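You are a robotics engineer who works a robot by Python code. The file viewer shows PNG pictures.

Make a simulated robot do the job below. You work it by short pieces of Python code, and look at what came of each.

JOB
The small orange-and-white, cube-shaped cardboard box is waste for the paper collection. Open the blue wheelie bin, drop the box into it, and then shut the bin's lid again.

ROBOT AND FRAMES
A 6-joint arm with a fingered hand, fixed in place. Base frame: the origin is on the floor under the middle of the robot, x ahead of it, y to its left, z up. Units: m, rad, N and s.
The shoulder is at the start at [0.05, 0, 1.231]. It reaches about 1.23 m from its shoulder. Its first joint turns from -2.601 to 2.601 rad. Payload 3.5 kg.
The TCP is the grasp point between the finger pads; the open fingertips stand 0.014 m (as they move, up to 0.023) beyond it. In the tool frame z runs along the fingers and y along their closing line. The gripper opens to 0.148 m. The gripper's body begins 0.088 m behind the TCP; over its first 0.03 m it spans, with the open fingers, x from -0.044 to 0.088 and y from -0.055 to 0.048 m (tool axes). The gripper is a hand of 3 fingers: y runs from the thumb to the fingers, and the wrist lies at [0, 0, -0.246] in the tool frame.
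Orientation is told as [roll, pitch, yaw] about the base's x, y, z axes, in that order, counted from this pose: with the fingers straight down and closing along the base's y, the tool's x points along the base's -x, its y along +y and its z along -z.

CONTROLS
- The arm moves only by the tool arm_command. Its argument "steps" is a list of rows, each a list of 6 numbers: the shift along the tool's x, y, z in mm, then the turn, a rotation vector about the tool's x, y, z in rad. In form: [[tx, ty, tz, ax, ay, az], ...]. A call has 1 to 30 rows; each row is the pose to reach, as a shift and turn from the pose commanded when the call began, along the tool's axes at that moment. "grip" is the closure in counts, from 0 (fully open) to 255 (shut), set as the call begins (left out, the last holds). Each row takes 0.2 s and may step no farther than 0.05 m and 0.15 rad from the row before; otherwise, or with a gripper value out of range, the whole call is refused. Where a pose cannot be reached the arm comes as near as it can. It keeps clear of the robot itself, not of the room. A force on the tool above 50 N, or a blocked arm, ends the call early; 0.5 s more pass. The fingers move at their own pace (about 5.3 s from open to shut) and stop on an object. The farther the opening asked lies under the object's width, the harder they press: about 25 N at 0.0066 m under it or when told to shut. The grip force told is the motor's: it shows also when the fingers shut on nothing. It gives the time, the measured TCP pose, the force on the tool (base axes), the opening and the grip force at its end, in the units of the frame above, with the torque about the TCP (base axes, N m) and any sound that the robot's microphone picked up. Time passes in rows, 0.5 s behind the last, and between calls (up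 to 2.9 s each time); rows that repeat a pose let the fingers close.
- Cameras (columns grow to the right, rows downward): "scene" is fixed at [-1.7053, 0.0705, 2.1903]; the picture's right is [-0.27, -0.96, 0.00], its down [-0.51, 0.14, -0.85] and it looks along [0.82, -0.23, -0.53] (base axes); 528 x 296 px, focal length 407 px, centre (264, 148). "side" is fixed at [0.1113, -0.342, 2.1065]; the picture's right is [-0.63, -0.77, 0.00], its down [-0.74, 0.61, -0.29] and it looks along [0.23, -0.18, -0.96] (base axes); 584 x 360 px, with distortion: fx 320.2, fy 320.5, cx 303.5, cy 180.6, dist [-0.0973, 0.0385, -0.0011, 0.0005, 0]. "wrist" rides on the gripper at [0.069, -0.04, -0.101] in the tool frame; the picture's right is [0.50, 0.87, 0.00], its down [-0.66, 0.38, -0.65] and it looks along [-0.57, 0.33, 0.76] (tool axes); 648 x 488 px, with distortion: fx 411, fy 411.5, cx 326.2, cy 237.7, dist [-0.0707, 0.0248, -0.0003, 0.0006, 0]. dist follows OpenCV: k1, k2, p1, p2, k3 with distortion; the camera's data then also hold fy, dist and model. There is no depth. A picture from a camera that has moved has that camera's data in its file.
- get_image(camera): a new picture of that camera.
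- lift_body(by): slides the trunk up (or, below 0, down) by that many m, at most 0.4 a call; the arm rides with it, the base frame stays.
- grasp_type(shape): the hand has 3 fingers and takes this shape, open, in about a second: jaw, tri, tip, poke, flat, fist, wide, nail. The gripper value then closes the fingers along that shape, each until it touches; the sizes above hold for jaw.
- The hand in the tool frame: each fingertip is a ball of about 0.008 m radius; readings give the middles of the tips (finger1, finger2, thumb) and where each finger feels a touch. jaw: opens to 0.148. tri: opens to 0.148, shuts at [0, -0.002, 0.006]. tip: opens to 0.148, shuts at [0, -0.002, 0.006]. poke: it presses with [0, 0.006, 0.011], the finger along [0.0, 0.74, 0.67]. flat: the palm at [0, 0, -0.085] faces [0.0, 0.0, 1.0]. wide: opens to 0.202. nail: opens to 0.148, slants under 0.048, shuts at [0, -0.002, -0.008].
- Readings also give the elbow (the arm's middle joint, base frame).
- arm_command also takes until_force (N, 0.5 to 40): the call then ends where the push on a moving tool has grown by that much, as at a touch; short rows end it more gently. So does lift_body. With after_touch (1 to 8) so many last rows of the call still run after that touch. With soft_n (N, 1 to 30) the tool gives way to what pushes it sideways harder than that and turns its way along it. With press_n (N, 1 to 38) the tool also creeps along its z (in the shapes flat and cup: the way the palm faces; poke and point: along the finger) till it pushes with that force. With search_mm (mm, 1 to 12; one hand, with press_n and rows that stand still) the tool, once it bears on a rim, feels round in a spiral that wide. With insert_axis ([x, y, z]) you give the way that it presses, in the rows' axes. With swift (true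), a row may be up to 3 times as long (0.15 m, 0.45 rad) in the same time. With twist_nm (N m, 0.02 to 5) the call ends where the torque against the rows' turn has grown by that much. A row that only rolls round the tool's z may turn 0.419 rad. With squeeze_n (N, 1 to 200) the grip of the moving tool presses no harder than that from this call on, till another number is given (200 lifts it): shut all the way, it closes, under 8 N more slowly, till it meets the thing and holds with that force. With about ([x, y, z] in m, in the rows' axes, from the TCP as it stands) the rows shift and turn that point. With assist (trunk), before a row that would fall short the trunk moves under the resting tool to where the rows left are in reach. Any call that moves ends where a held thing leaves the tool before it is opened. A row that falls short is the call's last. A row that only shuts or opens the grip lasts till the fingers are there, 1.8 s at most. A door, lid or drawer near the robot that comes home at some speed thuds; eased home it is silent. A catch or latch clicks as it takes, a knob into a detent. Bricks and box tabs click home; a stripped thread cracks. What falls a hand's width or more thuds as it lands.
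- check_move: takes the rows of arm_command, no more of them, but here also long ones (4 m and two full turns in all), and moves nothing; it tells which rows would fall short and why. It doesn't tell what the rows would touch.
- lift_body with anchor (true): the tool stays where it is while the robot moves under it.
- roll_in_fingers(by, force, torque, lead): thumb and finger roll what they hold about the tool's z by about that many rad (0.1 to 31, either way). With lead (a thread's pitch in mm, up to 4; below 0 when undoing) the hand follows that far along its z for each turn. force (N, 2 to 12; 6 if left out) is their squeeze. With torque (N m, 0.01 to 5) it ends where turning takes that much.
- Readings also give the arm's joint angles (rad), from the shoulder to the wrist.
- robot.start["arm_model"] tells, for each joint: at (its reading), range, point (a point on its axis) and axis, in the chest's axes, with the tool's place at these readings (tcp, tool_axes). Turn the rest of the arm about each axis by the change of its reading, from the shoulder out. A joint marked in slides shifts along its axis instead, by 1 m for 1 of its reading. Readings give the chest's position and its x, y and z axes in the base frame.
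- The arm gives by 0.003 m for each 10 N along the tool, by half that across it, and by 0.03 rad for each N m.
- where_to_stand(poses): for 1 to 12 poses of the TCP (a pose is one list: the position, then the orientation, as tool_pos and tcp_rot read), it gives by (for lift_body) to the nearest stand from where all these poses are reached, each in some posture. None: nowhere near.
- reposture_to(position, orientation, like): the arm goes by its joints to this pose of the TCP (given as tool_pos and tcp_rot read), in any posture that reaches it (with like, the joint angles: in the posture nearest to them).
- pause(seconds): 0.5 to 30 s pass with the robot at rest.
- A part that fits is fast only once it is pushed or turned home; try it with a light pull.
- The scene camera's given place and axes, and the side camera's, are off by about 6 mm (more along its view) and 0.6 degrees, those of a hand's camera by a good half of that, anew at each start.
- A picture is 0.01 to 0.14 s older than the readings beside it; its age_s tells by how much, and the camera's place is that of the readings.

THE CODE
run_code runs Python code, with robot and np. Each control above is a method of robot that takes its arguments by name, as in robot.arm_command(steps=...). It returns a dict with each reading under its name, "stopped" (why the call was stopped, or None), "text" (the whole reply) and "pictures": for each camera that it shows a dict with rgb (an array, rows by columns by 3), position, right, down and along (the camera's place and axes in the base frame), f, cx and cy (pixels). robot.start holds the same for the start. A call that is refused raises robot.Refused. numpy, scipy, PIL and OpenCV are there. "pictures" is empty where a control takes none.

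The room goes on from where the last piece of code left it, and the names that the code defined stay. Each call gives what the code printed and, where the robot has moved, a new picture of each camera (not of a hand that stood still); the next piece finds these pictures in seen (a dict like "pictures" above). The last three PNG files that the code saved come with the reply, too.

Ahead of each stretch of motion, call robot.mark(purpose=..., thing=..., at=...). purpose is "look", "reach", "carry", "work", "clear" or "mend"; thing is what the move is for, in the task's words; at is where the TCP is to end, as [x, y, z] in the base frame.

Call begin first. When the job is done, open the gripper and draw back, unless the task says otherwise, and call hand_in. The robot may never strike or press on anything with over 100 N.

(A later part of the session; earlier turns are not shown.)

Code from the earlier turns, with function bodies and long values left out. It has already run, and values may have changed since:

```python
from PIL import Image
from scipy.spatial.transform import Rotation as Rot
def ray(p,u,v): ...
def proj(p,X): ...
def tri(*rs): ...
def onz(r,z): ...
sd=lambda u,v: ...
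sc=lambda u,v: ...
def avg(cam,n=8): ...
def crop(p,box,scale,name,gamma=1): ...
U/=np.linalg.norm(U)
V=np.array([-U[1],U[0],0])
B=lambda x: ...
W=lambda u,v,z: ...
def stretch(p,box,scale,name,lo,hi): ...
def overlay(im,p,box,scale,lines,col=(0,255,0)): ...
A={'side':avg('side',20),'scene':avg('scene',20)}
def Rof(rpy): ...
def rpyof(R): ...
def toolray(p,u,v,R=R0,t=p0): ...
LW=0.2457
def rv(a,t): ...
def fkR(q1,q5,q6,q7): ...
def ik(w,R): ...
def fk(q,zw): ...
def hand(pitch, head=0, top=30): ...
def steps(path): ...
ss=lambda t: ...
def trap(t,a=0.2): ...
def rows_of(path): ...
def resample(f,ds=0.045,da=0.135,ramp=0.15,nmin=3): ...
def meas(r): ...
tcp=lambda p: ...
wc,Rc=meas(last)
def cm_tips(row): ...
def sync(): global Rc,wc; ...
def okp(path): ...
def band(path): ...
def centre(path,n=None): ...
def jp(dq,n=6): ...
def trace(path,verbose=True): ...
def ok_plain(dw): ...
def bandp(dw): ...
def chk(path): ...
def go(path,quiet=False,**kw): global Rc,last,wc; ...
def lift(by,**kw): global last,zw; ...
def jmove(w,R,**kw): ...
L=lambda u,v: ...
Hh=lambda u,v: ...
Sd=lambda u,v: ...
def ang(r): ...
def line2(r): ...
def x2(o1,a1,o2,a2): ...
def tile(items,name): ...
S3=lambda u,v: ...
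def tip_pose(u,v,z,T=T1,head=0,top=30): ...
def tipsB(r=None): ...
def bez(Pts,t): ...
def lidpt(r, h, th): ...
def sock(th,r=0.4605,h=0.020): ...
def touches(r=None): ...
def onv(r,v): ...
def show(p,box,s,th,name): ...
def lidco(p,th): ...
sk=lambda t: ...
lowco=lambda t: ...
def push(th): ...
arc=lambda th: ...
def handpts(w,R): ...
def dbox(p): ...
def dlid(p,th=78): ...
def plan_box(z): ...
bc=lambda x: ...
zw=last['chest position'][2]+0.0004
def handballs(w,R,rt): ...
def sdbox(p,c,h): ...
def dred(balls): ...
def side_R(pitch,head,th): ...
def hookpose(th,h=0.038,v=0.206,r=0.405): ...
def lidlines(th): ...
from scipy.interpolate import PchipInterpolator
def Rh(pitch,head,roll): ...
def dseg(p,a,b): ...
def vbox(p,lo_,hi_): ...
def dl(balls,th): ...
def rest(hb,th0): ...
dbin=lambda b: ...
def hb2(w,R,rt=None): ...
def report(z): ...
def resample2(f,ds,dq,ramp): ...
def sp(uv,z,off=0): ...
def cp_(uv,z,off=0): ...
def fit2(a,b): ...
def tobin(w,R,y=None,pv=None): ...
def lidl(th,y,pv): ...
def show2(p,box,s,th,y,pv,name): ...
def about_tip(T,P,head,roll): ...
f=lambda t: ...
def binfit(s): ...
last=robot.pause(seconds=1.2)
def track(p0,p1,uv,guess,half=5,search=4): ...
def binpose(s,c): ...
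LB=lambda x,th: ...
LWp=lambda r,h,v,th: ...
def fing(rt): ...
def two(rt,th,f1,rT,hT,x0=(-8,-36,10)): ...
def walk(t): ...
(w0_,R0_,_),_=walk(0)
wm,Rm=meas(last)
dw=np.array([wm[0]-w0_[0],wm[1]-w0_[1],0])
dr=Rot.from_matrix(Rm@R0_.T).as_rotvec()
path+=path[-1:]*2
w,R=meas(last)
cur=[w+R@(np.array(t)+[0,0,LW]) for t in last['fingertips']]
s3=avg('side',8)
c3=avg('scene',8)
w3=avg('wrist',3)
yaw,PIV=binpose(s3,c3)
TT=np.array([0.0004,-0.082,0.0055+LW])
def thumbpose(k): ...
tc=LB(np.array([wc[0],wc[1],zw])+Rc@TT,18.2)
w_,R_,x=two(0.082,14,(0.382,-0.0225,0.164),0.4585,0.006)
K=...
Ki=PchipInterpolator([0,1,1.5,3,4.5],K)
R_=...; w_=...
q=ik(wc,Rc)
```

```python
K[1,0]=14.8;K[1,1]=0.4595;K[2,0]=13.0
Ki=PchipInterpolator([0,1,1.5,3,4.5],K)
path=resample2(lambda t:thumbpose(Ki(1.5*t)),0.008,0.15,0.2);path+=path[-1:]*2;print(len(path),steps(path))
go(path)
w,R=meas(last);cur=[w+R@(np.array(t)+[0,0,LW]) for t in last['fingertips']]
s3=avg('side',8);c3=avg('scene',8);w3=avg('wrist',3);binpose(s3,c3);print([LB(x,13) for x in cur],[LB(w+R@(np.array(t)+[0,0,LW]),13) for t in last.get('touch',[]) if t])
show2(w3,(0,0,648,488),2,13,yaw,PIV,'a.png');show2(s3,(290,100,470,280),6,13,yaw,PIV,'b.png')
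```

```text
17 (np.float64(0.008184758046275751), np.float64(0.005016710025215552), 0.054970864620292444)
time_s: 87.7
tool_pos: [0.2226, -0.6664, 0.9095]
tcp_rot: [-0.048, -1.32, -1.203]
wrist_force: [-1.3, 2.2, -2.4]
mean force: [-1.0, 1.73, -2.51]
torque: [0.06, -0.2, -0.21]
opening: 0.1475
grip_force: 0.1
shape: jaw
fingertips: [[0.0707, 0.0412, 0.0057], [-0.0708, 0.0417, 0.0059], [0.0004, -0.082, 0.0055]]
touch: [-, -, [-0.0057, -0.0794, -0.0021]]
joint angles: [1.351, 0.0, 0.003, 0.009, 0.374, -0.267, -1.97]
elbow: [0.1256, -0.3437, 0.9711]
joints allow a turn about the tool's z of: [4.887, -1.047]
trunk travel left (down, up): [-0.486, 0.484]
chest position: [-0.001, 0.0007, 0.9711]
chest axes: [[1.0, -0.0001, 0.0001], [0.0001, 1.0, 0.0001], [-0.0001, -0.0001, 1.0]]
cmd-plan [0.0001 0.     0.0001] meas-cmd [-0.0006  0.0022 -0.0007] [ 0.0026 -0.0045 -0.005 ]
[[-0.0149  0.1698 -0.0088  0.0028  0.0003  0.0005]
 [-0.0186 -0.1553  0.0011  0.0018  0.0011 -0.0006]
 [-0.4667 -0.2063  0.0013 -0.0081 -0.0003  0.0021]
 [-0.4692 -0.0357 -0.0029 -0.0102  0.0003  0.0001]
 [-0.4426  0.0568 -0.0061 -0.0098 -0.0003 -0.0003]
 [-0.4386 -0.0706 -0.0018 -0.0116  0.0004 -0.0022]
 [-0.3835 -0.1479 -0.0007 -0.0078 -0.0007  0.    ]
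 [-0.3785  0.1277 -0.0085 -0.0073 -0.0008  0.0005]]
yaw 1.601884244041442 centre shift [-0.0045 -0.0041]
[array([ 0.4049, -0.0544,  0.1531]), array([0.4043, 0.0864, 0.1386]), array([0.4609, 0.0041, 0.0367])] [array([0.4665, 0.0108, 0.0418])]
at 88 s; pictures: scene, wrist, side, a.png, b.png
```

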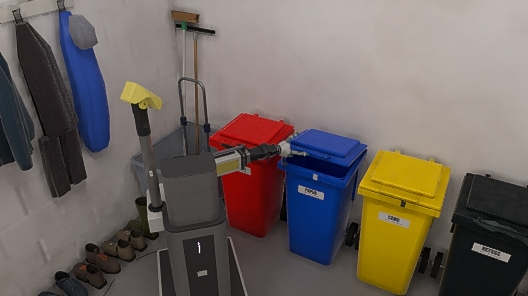

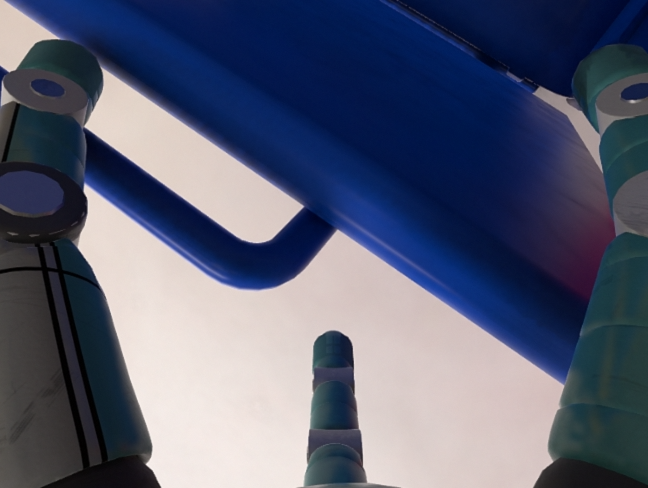

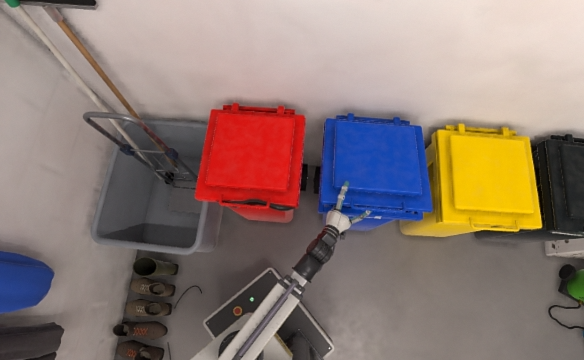

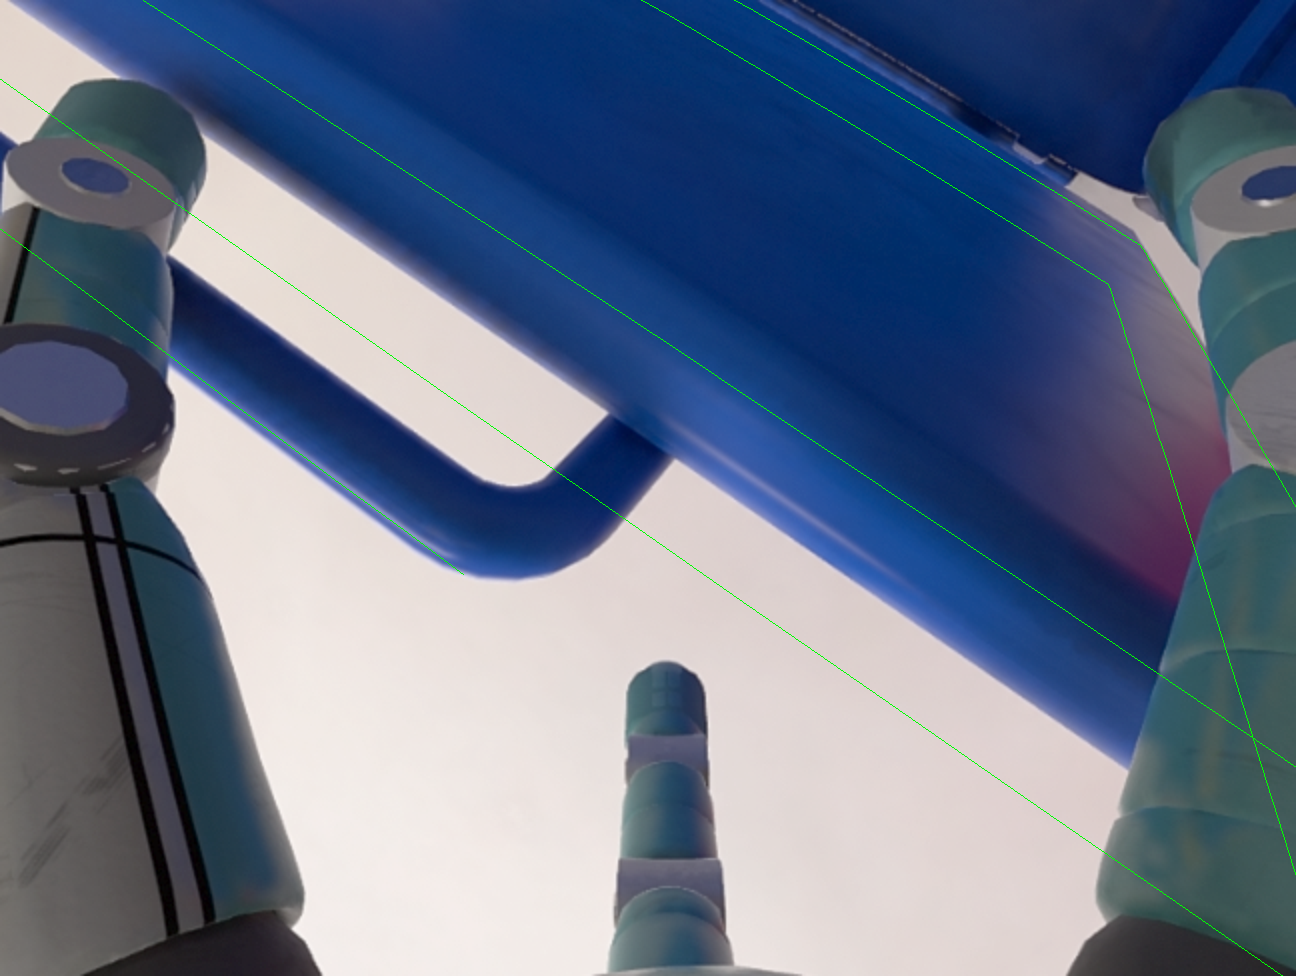

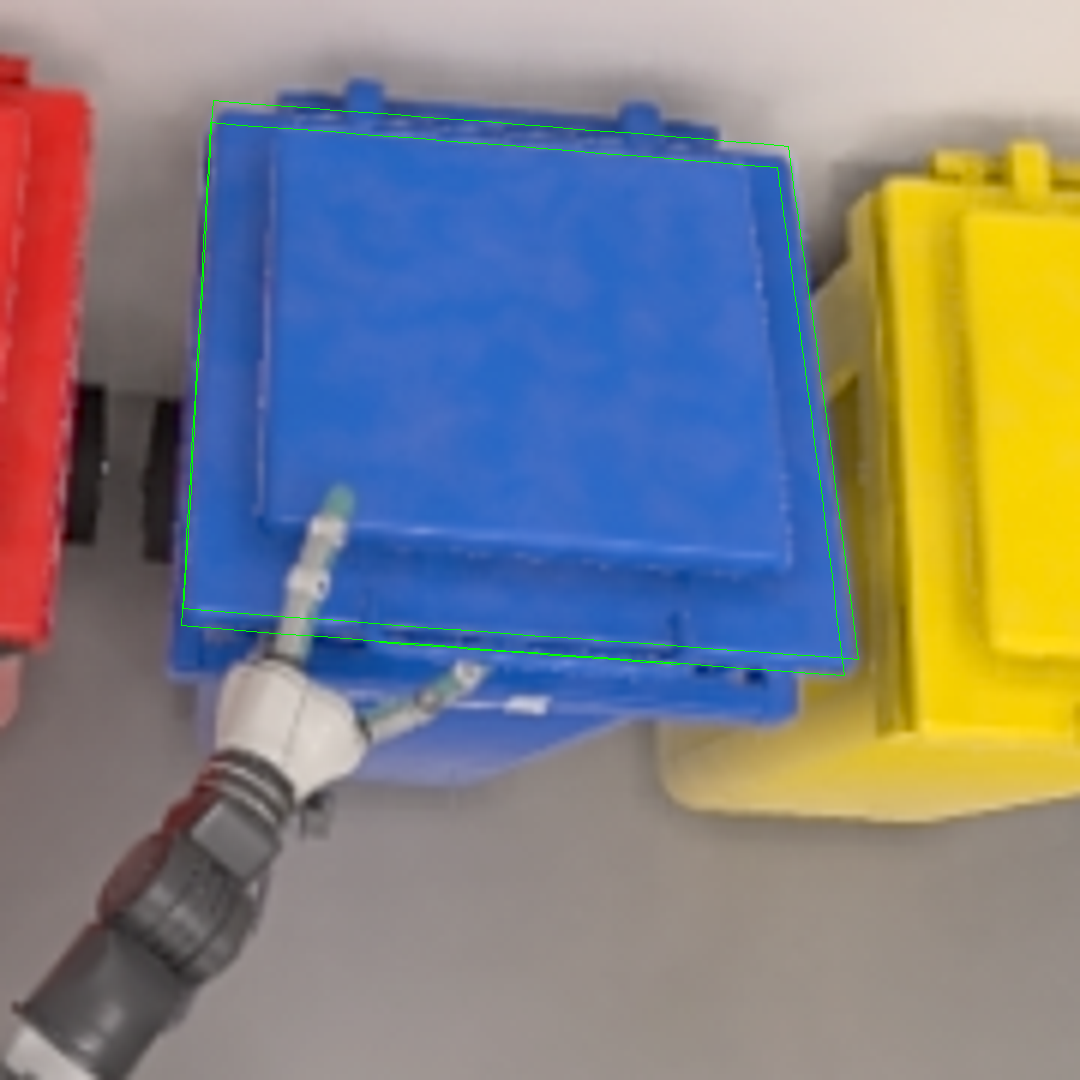

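```python
K[3,1]=0.457;K[4,1]=0.4575;K[4,0]=-1.1
Ki=PchipInterpolator([0,1,1.5,3,4.5],K)
path=resample2(lambda t:thumbpose(Ki(1.5+3*t)),0.009,0.10,0.3);path+=path[-1:]*2;print(len(path),steps(path))
assert len(path)<=30
go(path)
w,R=meas(last);cur=[w+R@(np.array(t)+[0,0,LW]) for t in last['fingertips']]
s3=avg('side',8);c3=avg('scene',8);w3=avg('wrist',3);binpose(s3,c3);print([LB(x,0) for x in cur],[LB(w+R@(np.array(t)+[0,0,LW]),0) for t in last.get('touch',[]) if t])
crop(w3,(0,0,648,488),2,'a.png',0.7);show2(s3,(290,100,470,280),6,0,yaw,PIV,'b.png')
```

```text
29 (np.float64(0.008531616786661577), np.float64(0.018522063811885627), 0.0705186097954171)
time_s: 93.6
tool_pos: [0.1985, -0.6369, 0.8053]
tcp_rot: [0.21, -0.815, -1.047]
wrist_force: [-0.4, 1.4, 0.6]
mean force: [-1.1, 0.84, 0.47]
torque: [0.04, 0.03, -0.1]
opening: 0.1475
grip_force: 0.1
shape: jaw
fingertips: [[0.0707, 0.0412, 0.0057], [-0.0708, 0.0417, 0.0059], [0.0001, -0.0816, 0.0077]]
touch: [-, -, [-0.0047, -0.0799, 0.0117]]
joint angles: [1.536, 0.0, 0.033, 0.038, 0.656, -1.014, -2.347]
elbow: [0.0618, -0.408, 0.9682]
joints allow a turn about the tool's z of: [5.236, -0.524]
trunk travel left (down, up): [-0.486, 0.484]
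chest position: [-0.0009, 0.0008, 0.9711]
chest axes: [[1.0, 0.0002, 0.0001], [-0.0002, 1.0, -0.0001], [-0.0001, 0.0001, 1.0]]
cmd-plan [0.0001 0.0004 0.0001] meas-cmd [-0.0013  0.0009 -0.0009] [-0.0003 -0.0025 -0.003 ]
[[-0.0149  0.1698 -0.0095  0.0033  0.0004  0.0003]
 [-0.0186 -0.1553  0.0004  0.0023 -0.0001 -0.0008]
 [-0.4667 -0.2063  0.0039 -0.0124  0.0016 -0.0013]
 [-0.4692 -0.0357 -0.004  -0.0107 -0.0009  0.0006]
 [-0.4426  0.0568 -0.0061 -0.0098 -0.      0.0006]
 [-0.4386 -0.0706 -0.0018 -0.0116  0.0002 -0.0013]
 [-0.3835 -0.1479 -0.0007 -0.0078 -0.0011  0.0007]
 [-0.3785  0.1277 -0.0085 -0.0073 -0.0002  0.0011]]
yaw 1.8188626024171655 centre shift [-0.0047 -0.0043]
[array([ 0.4899, -0.0451,  0.1701]), array([0.3964, 0.0578, 0.1438]), array([ 0.4571, -0.0126,  0.0362])] [array([ 0.4508, -0.0116,  0.037 ])]
at 94 s; pictures: scene, wrist, side, a.png, b.png
```

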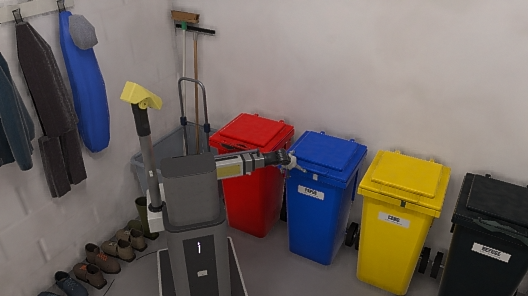

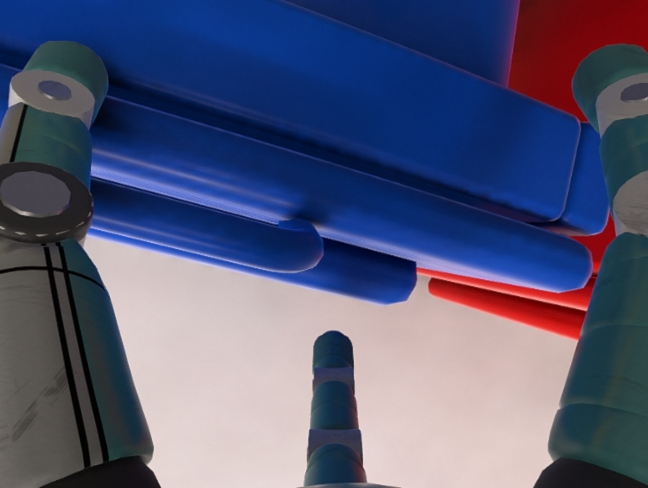

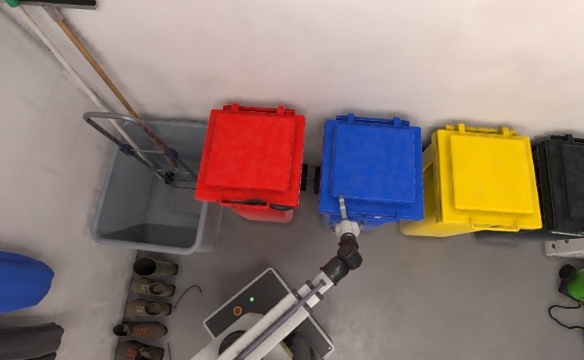

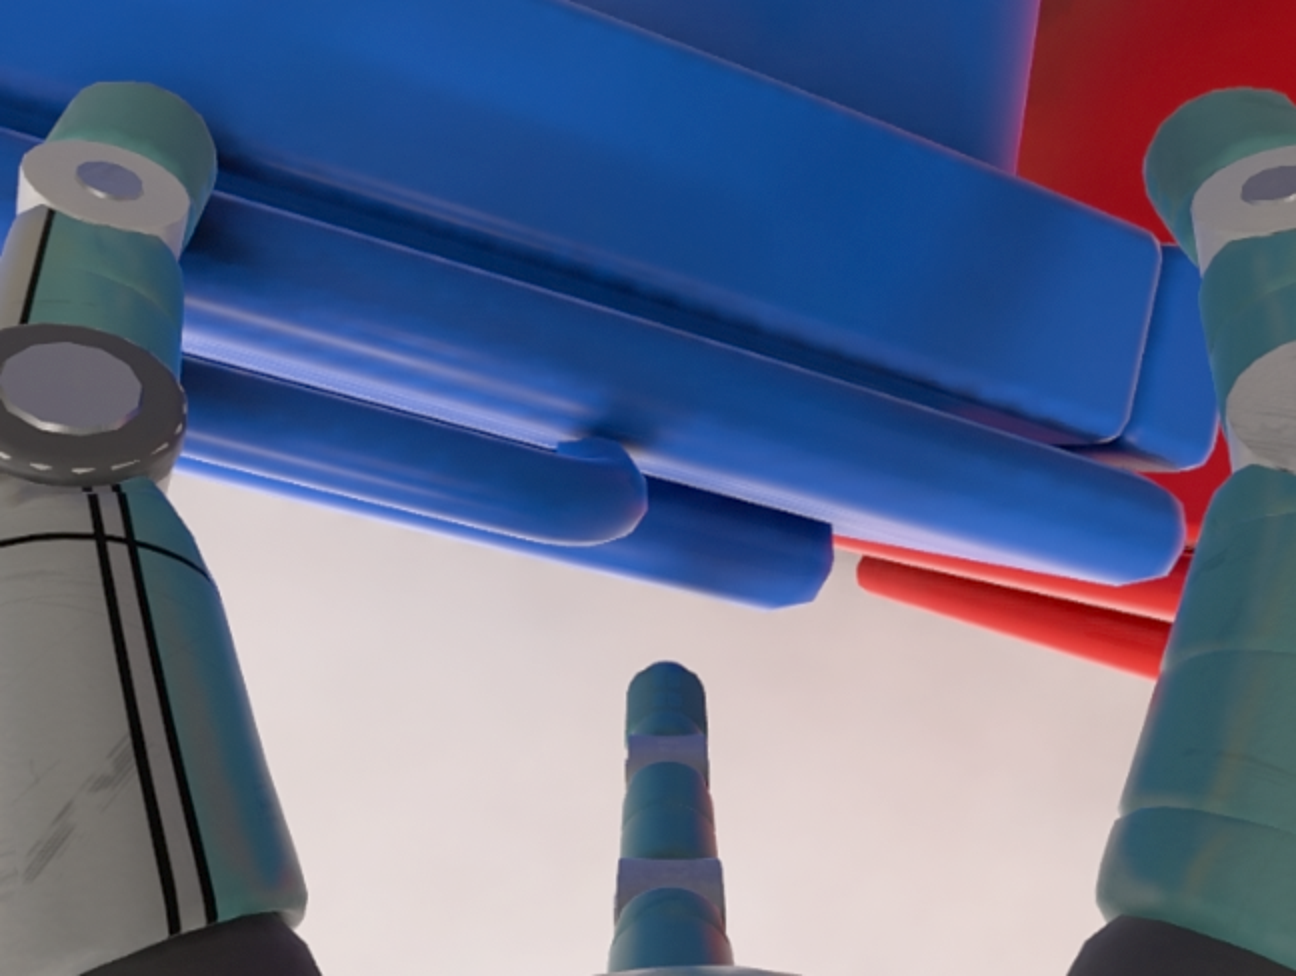

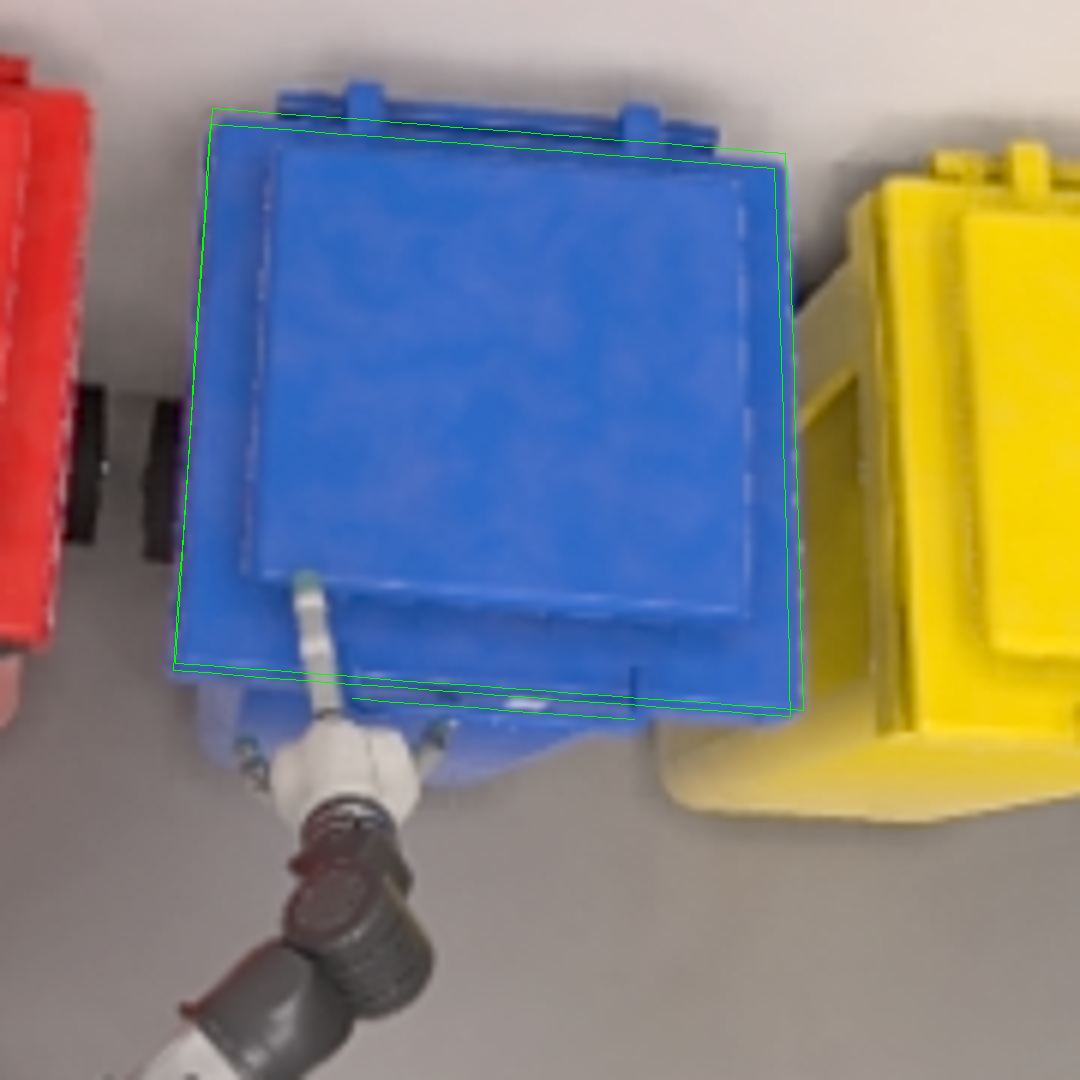

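```python
a=np.array([wc[0],wc[1],zw]);Ra=Rc.copy()
path=resample(lambda t:(bez([a,a-0.08*U,a-0.17*U-0.06*V],t),Ra),ds=0.03,ramp=0.3)
print(min(min(dl(b,0).min() for b in hb2(*tobin(*p))) for p in path))
robot.mark(purpose='clear',thing="blue wheelie bin's lid",at=tcp(path[-1]))
go(path);print(tipsB())
s4=avg('side',12);c4=avg('scene',12);binpose(s4,c4)
tile([(A['side'],(295,100,460,245),5),(s4,(295,100,460,245),5)],'a.png')
tile([(A['scene'],(268,120,388,230),6),(c4,(268,120,388,230),6)],'b.png')
d=np.abs(s4['rgb'].astype(int)-A['side']['rgb']).sum(2);d2=np.abs(c4['rgb'].astype(int)-A['scene']['rgb']).sum(2)
o=np.zeros((360,584+528));o[:,:584]=d;o[:296,584:]=d2
Image.fromarray(np.clip(o*3,0,255).astype(np.uint8)).resize((1668,540)).save('c.png')
```

```text
0.0041657085748392254
time_s: 95.8
tool_pos: [0.0372, -0.5575, 0.806]
tcp_rot: [0.211, -0.815, -1.043]
wrist_force: [0.1, -0.2, -0.5]
torque: [-0.03, 0.01, -0.01]
opening: 0.1475
grip_force: 0.0
shape: jaw
fingertips: [[0.0707, 0.0412, 0.0057], [-0.0708, 0.0417, 0.0059], [-0.0007, -0.0825, 0.0058]]
joint angles: [1.894, 0.0, 0.005, 0.01, 0.787, -1.253, -2.644]
elbow: [-0.0627, -0.3359, 0.9728]
joints allow a turn about the tool's z of: [5.585, -0.349]
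trunk travel left (down, up): [-0.486, 0.484]
chest position: [-0.001, 0.0007, 0.9711]
chest axes: [[1.0, 0.0, 0.0001], [0.0, 1.0, 0.0001], [-0.0001, -0.0001, 1.0]]
cmd-plan [ 0.0001 -0.0001 -0.0004] meas-cmd [-0.0015  0.0003  0.0002] [-0.0001 -0.0032  0.0017]
[[-0.686   0.0991  0.7566]
 [-0.5917  0.0758  0.8596]
 [-0.6498 -0.0348  0.7908]]
[[-0.0149  0.1698 -0.0095  0.0033  0.0005  0.0005]
 [-0.0186 -0.1553  0.0004  0.0023  0.     -0.0006]
 [-0.4667 -0.2063  0.0039 -0.0124  0.0017 -0.0011]
 [-0.4692 -0.0357 -0.004  -0.0107 -0.0008  0.0007]
 [-0.4426  0.0568 -0.0057 -0.0105  0.0005  0.0001]
 [-0.4386 -0.0706 -0.0018 -0.0116  0.0003 -0.0012]
 [-0.3835 -0.1479 -0.0018 -0.0082 -0.0021  0.0004]
 [-0.3785  0.1277 -0.0085 -0.0073 -0.0001  0.0013]]
yaw 1.8112647861701128 centre shift [-0.0048 -0.0045]
at 96 s; pictures: scene, wrist, side, a.png, b.png, c.png
```

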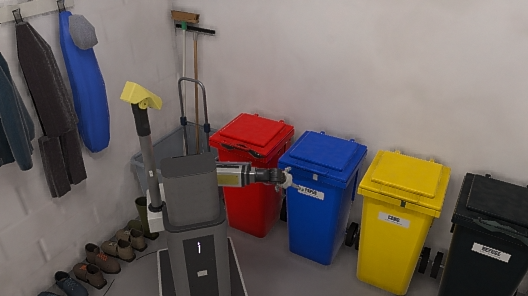

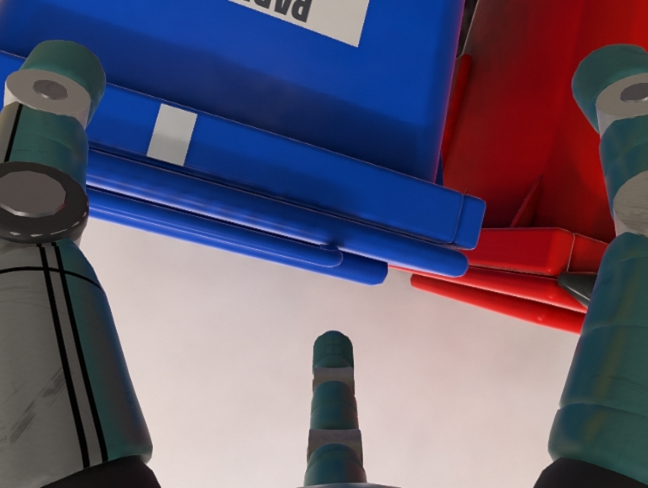

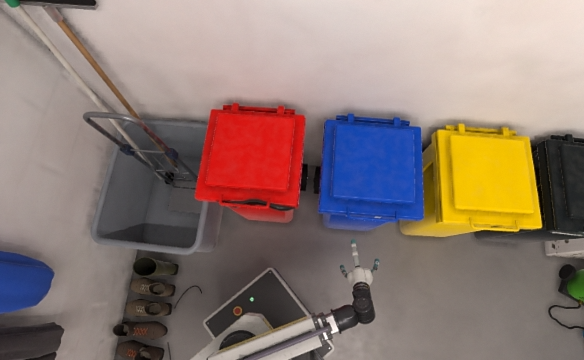

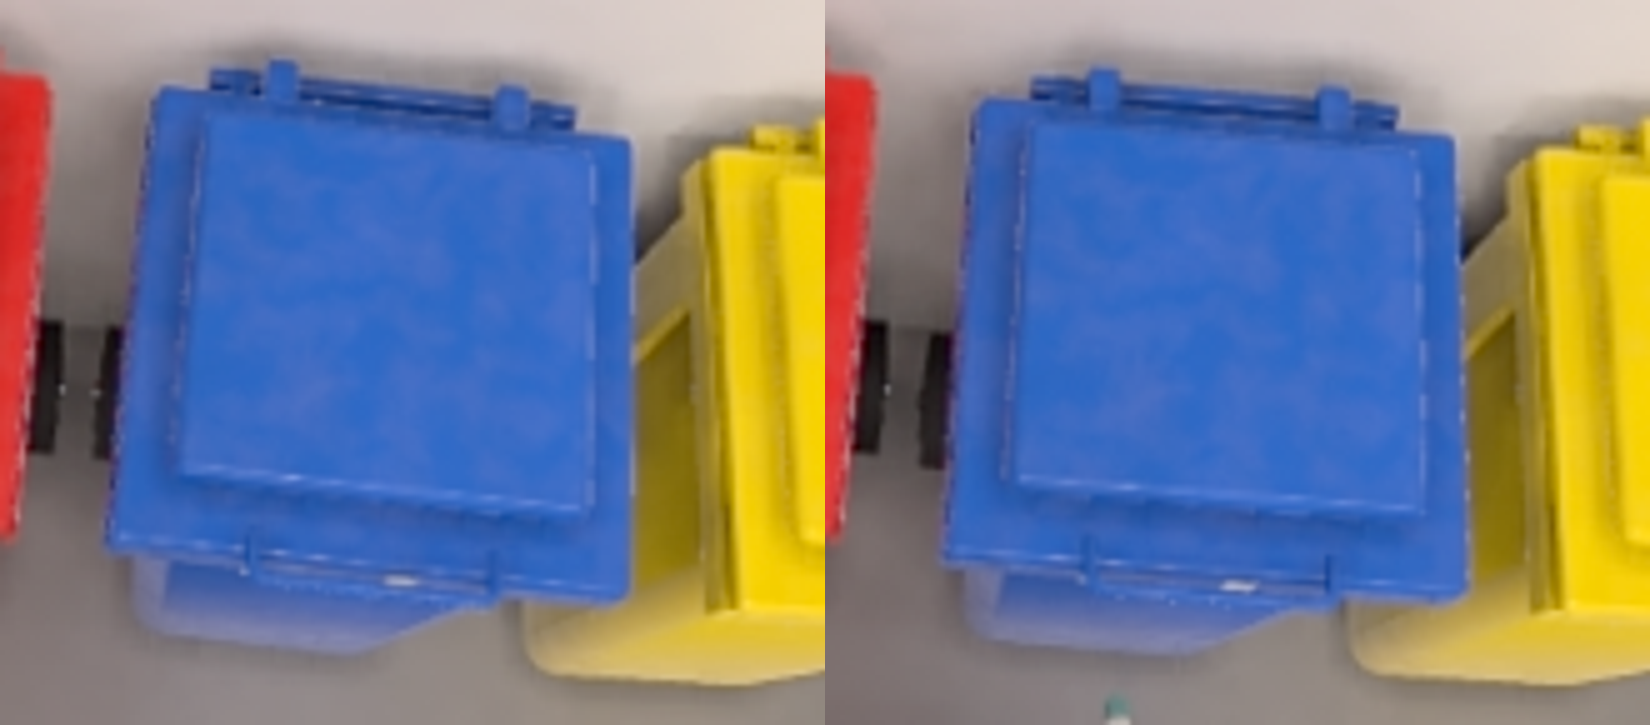

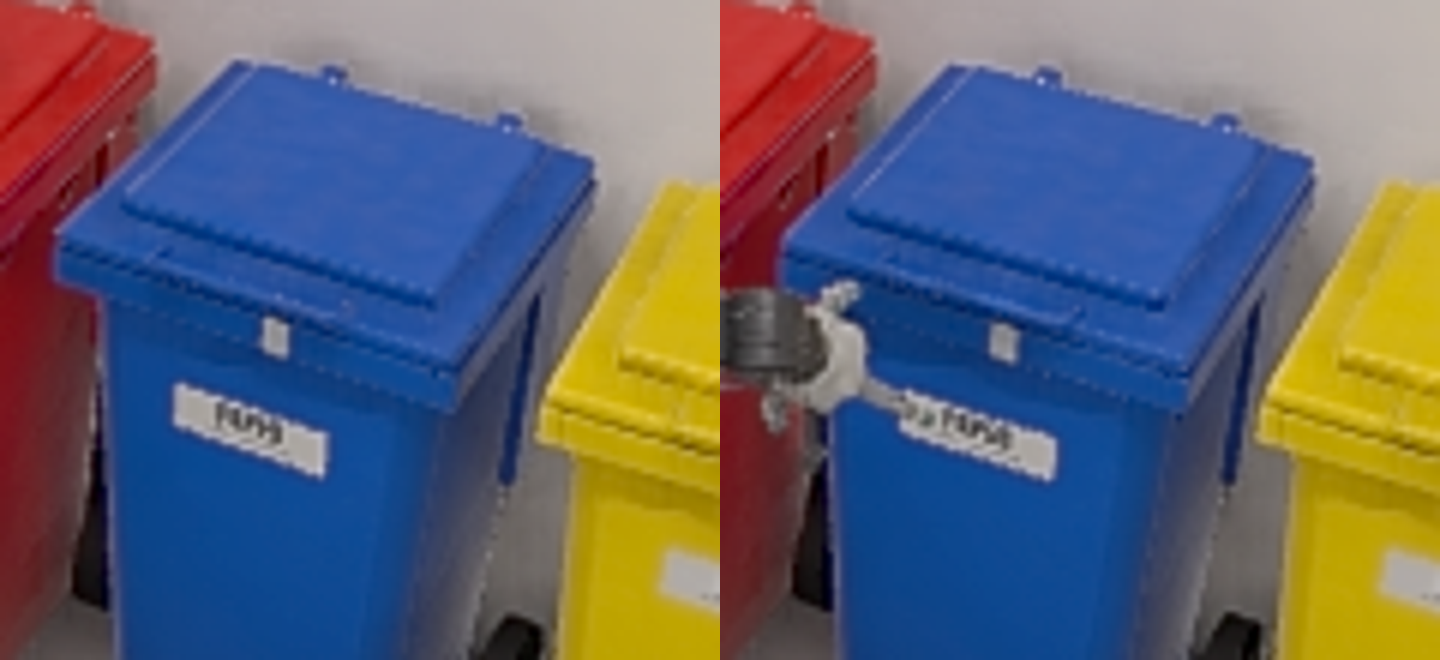

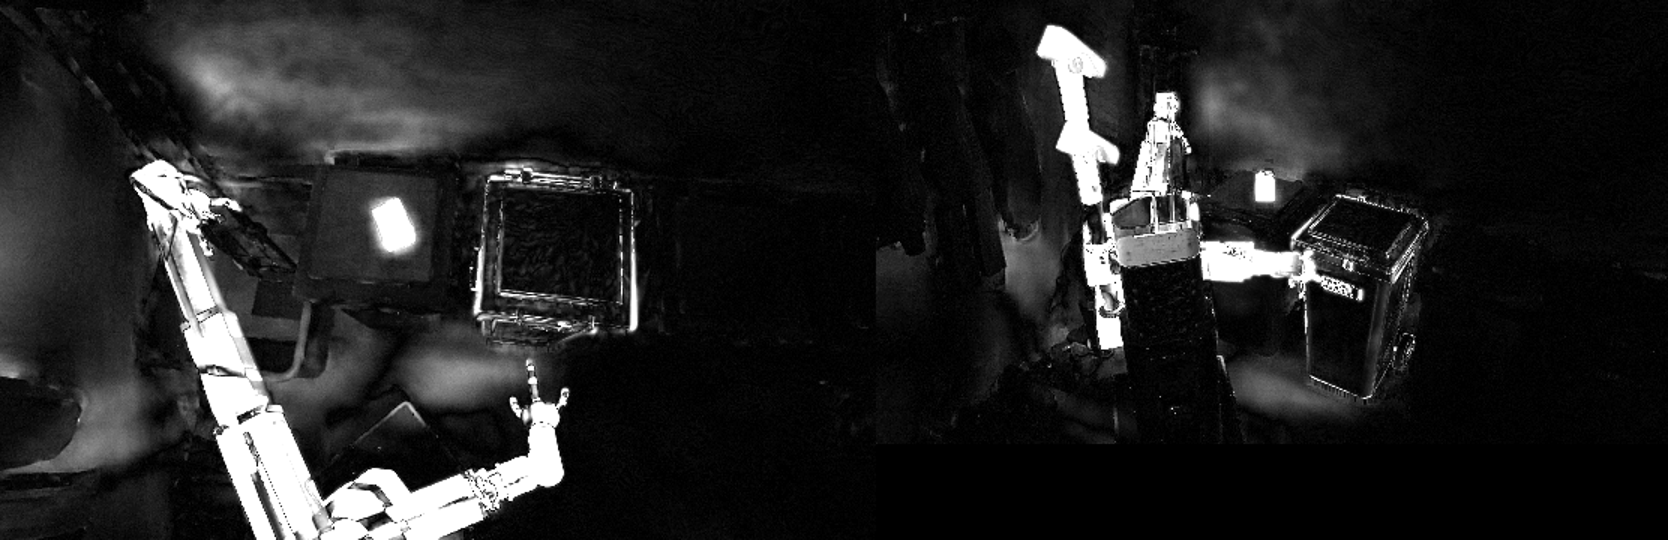

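Request:
hand_in()

```text
Handed in.
```

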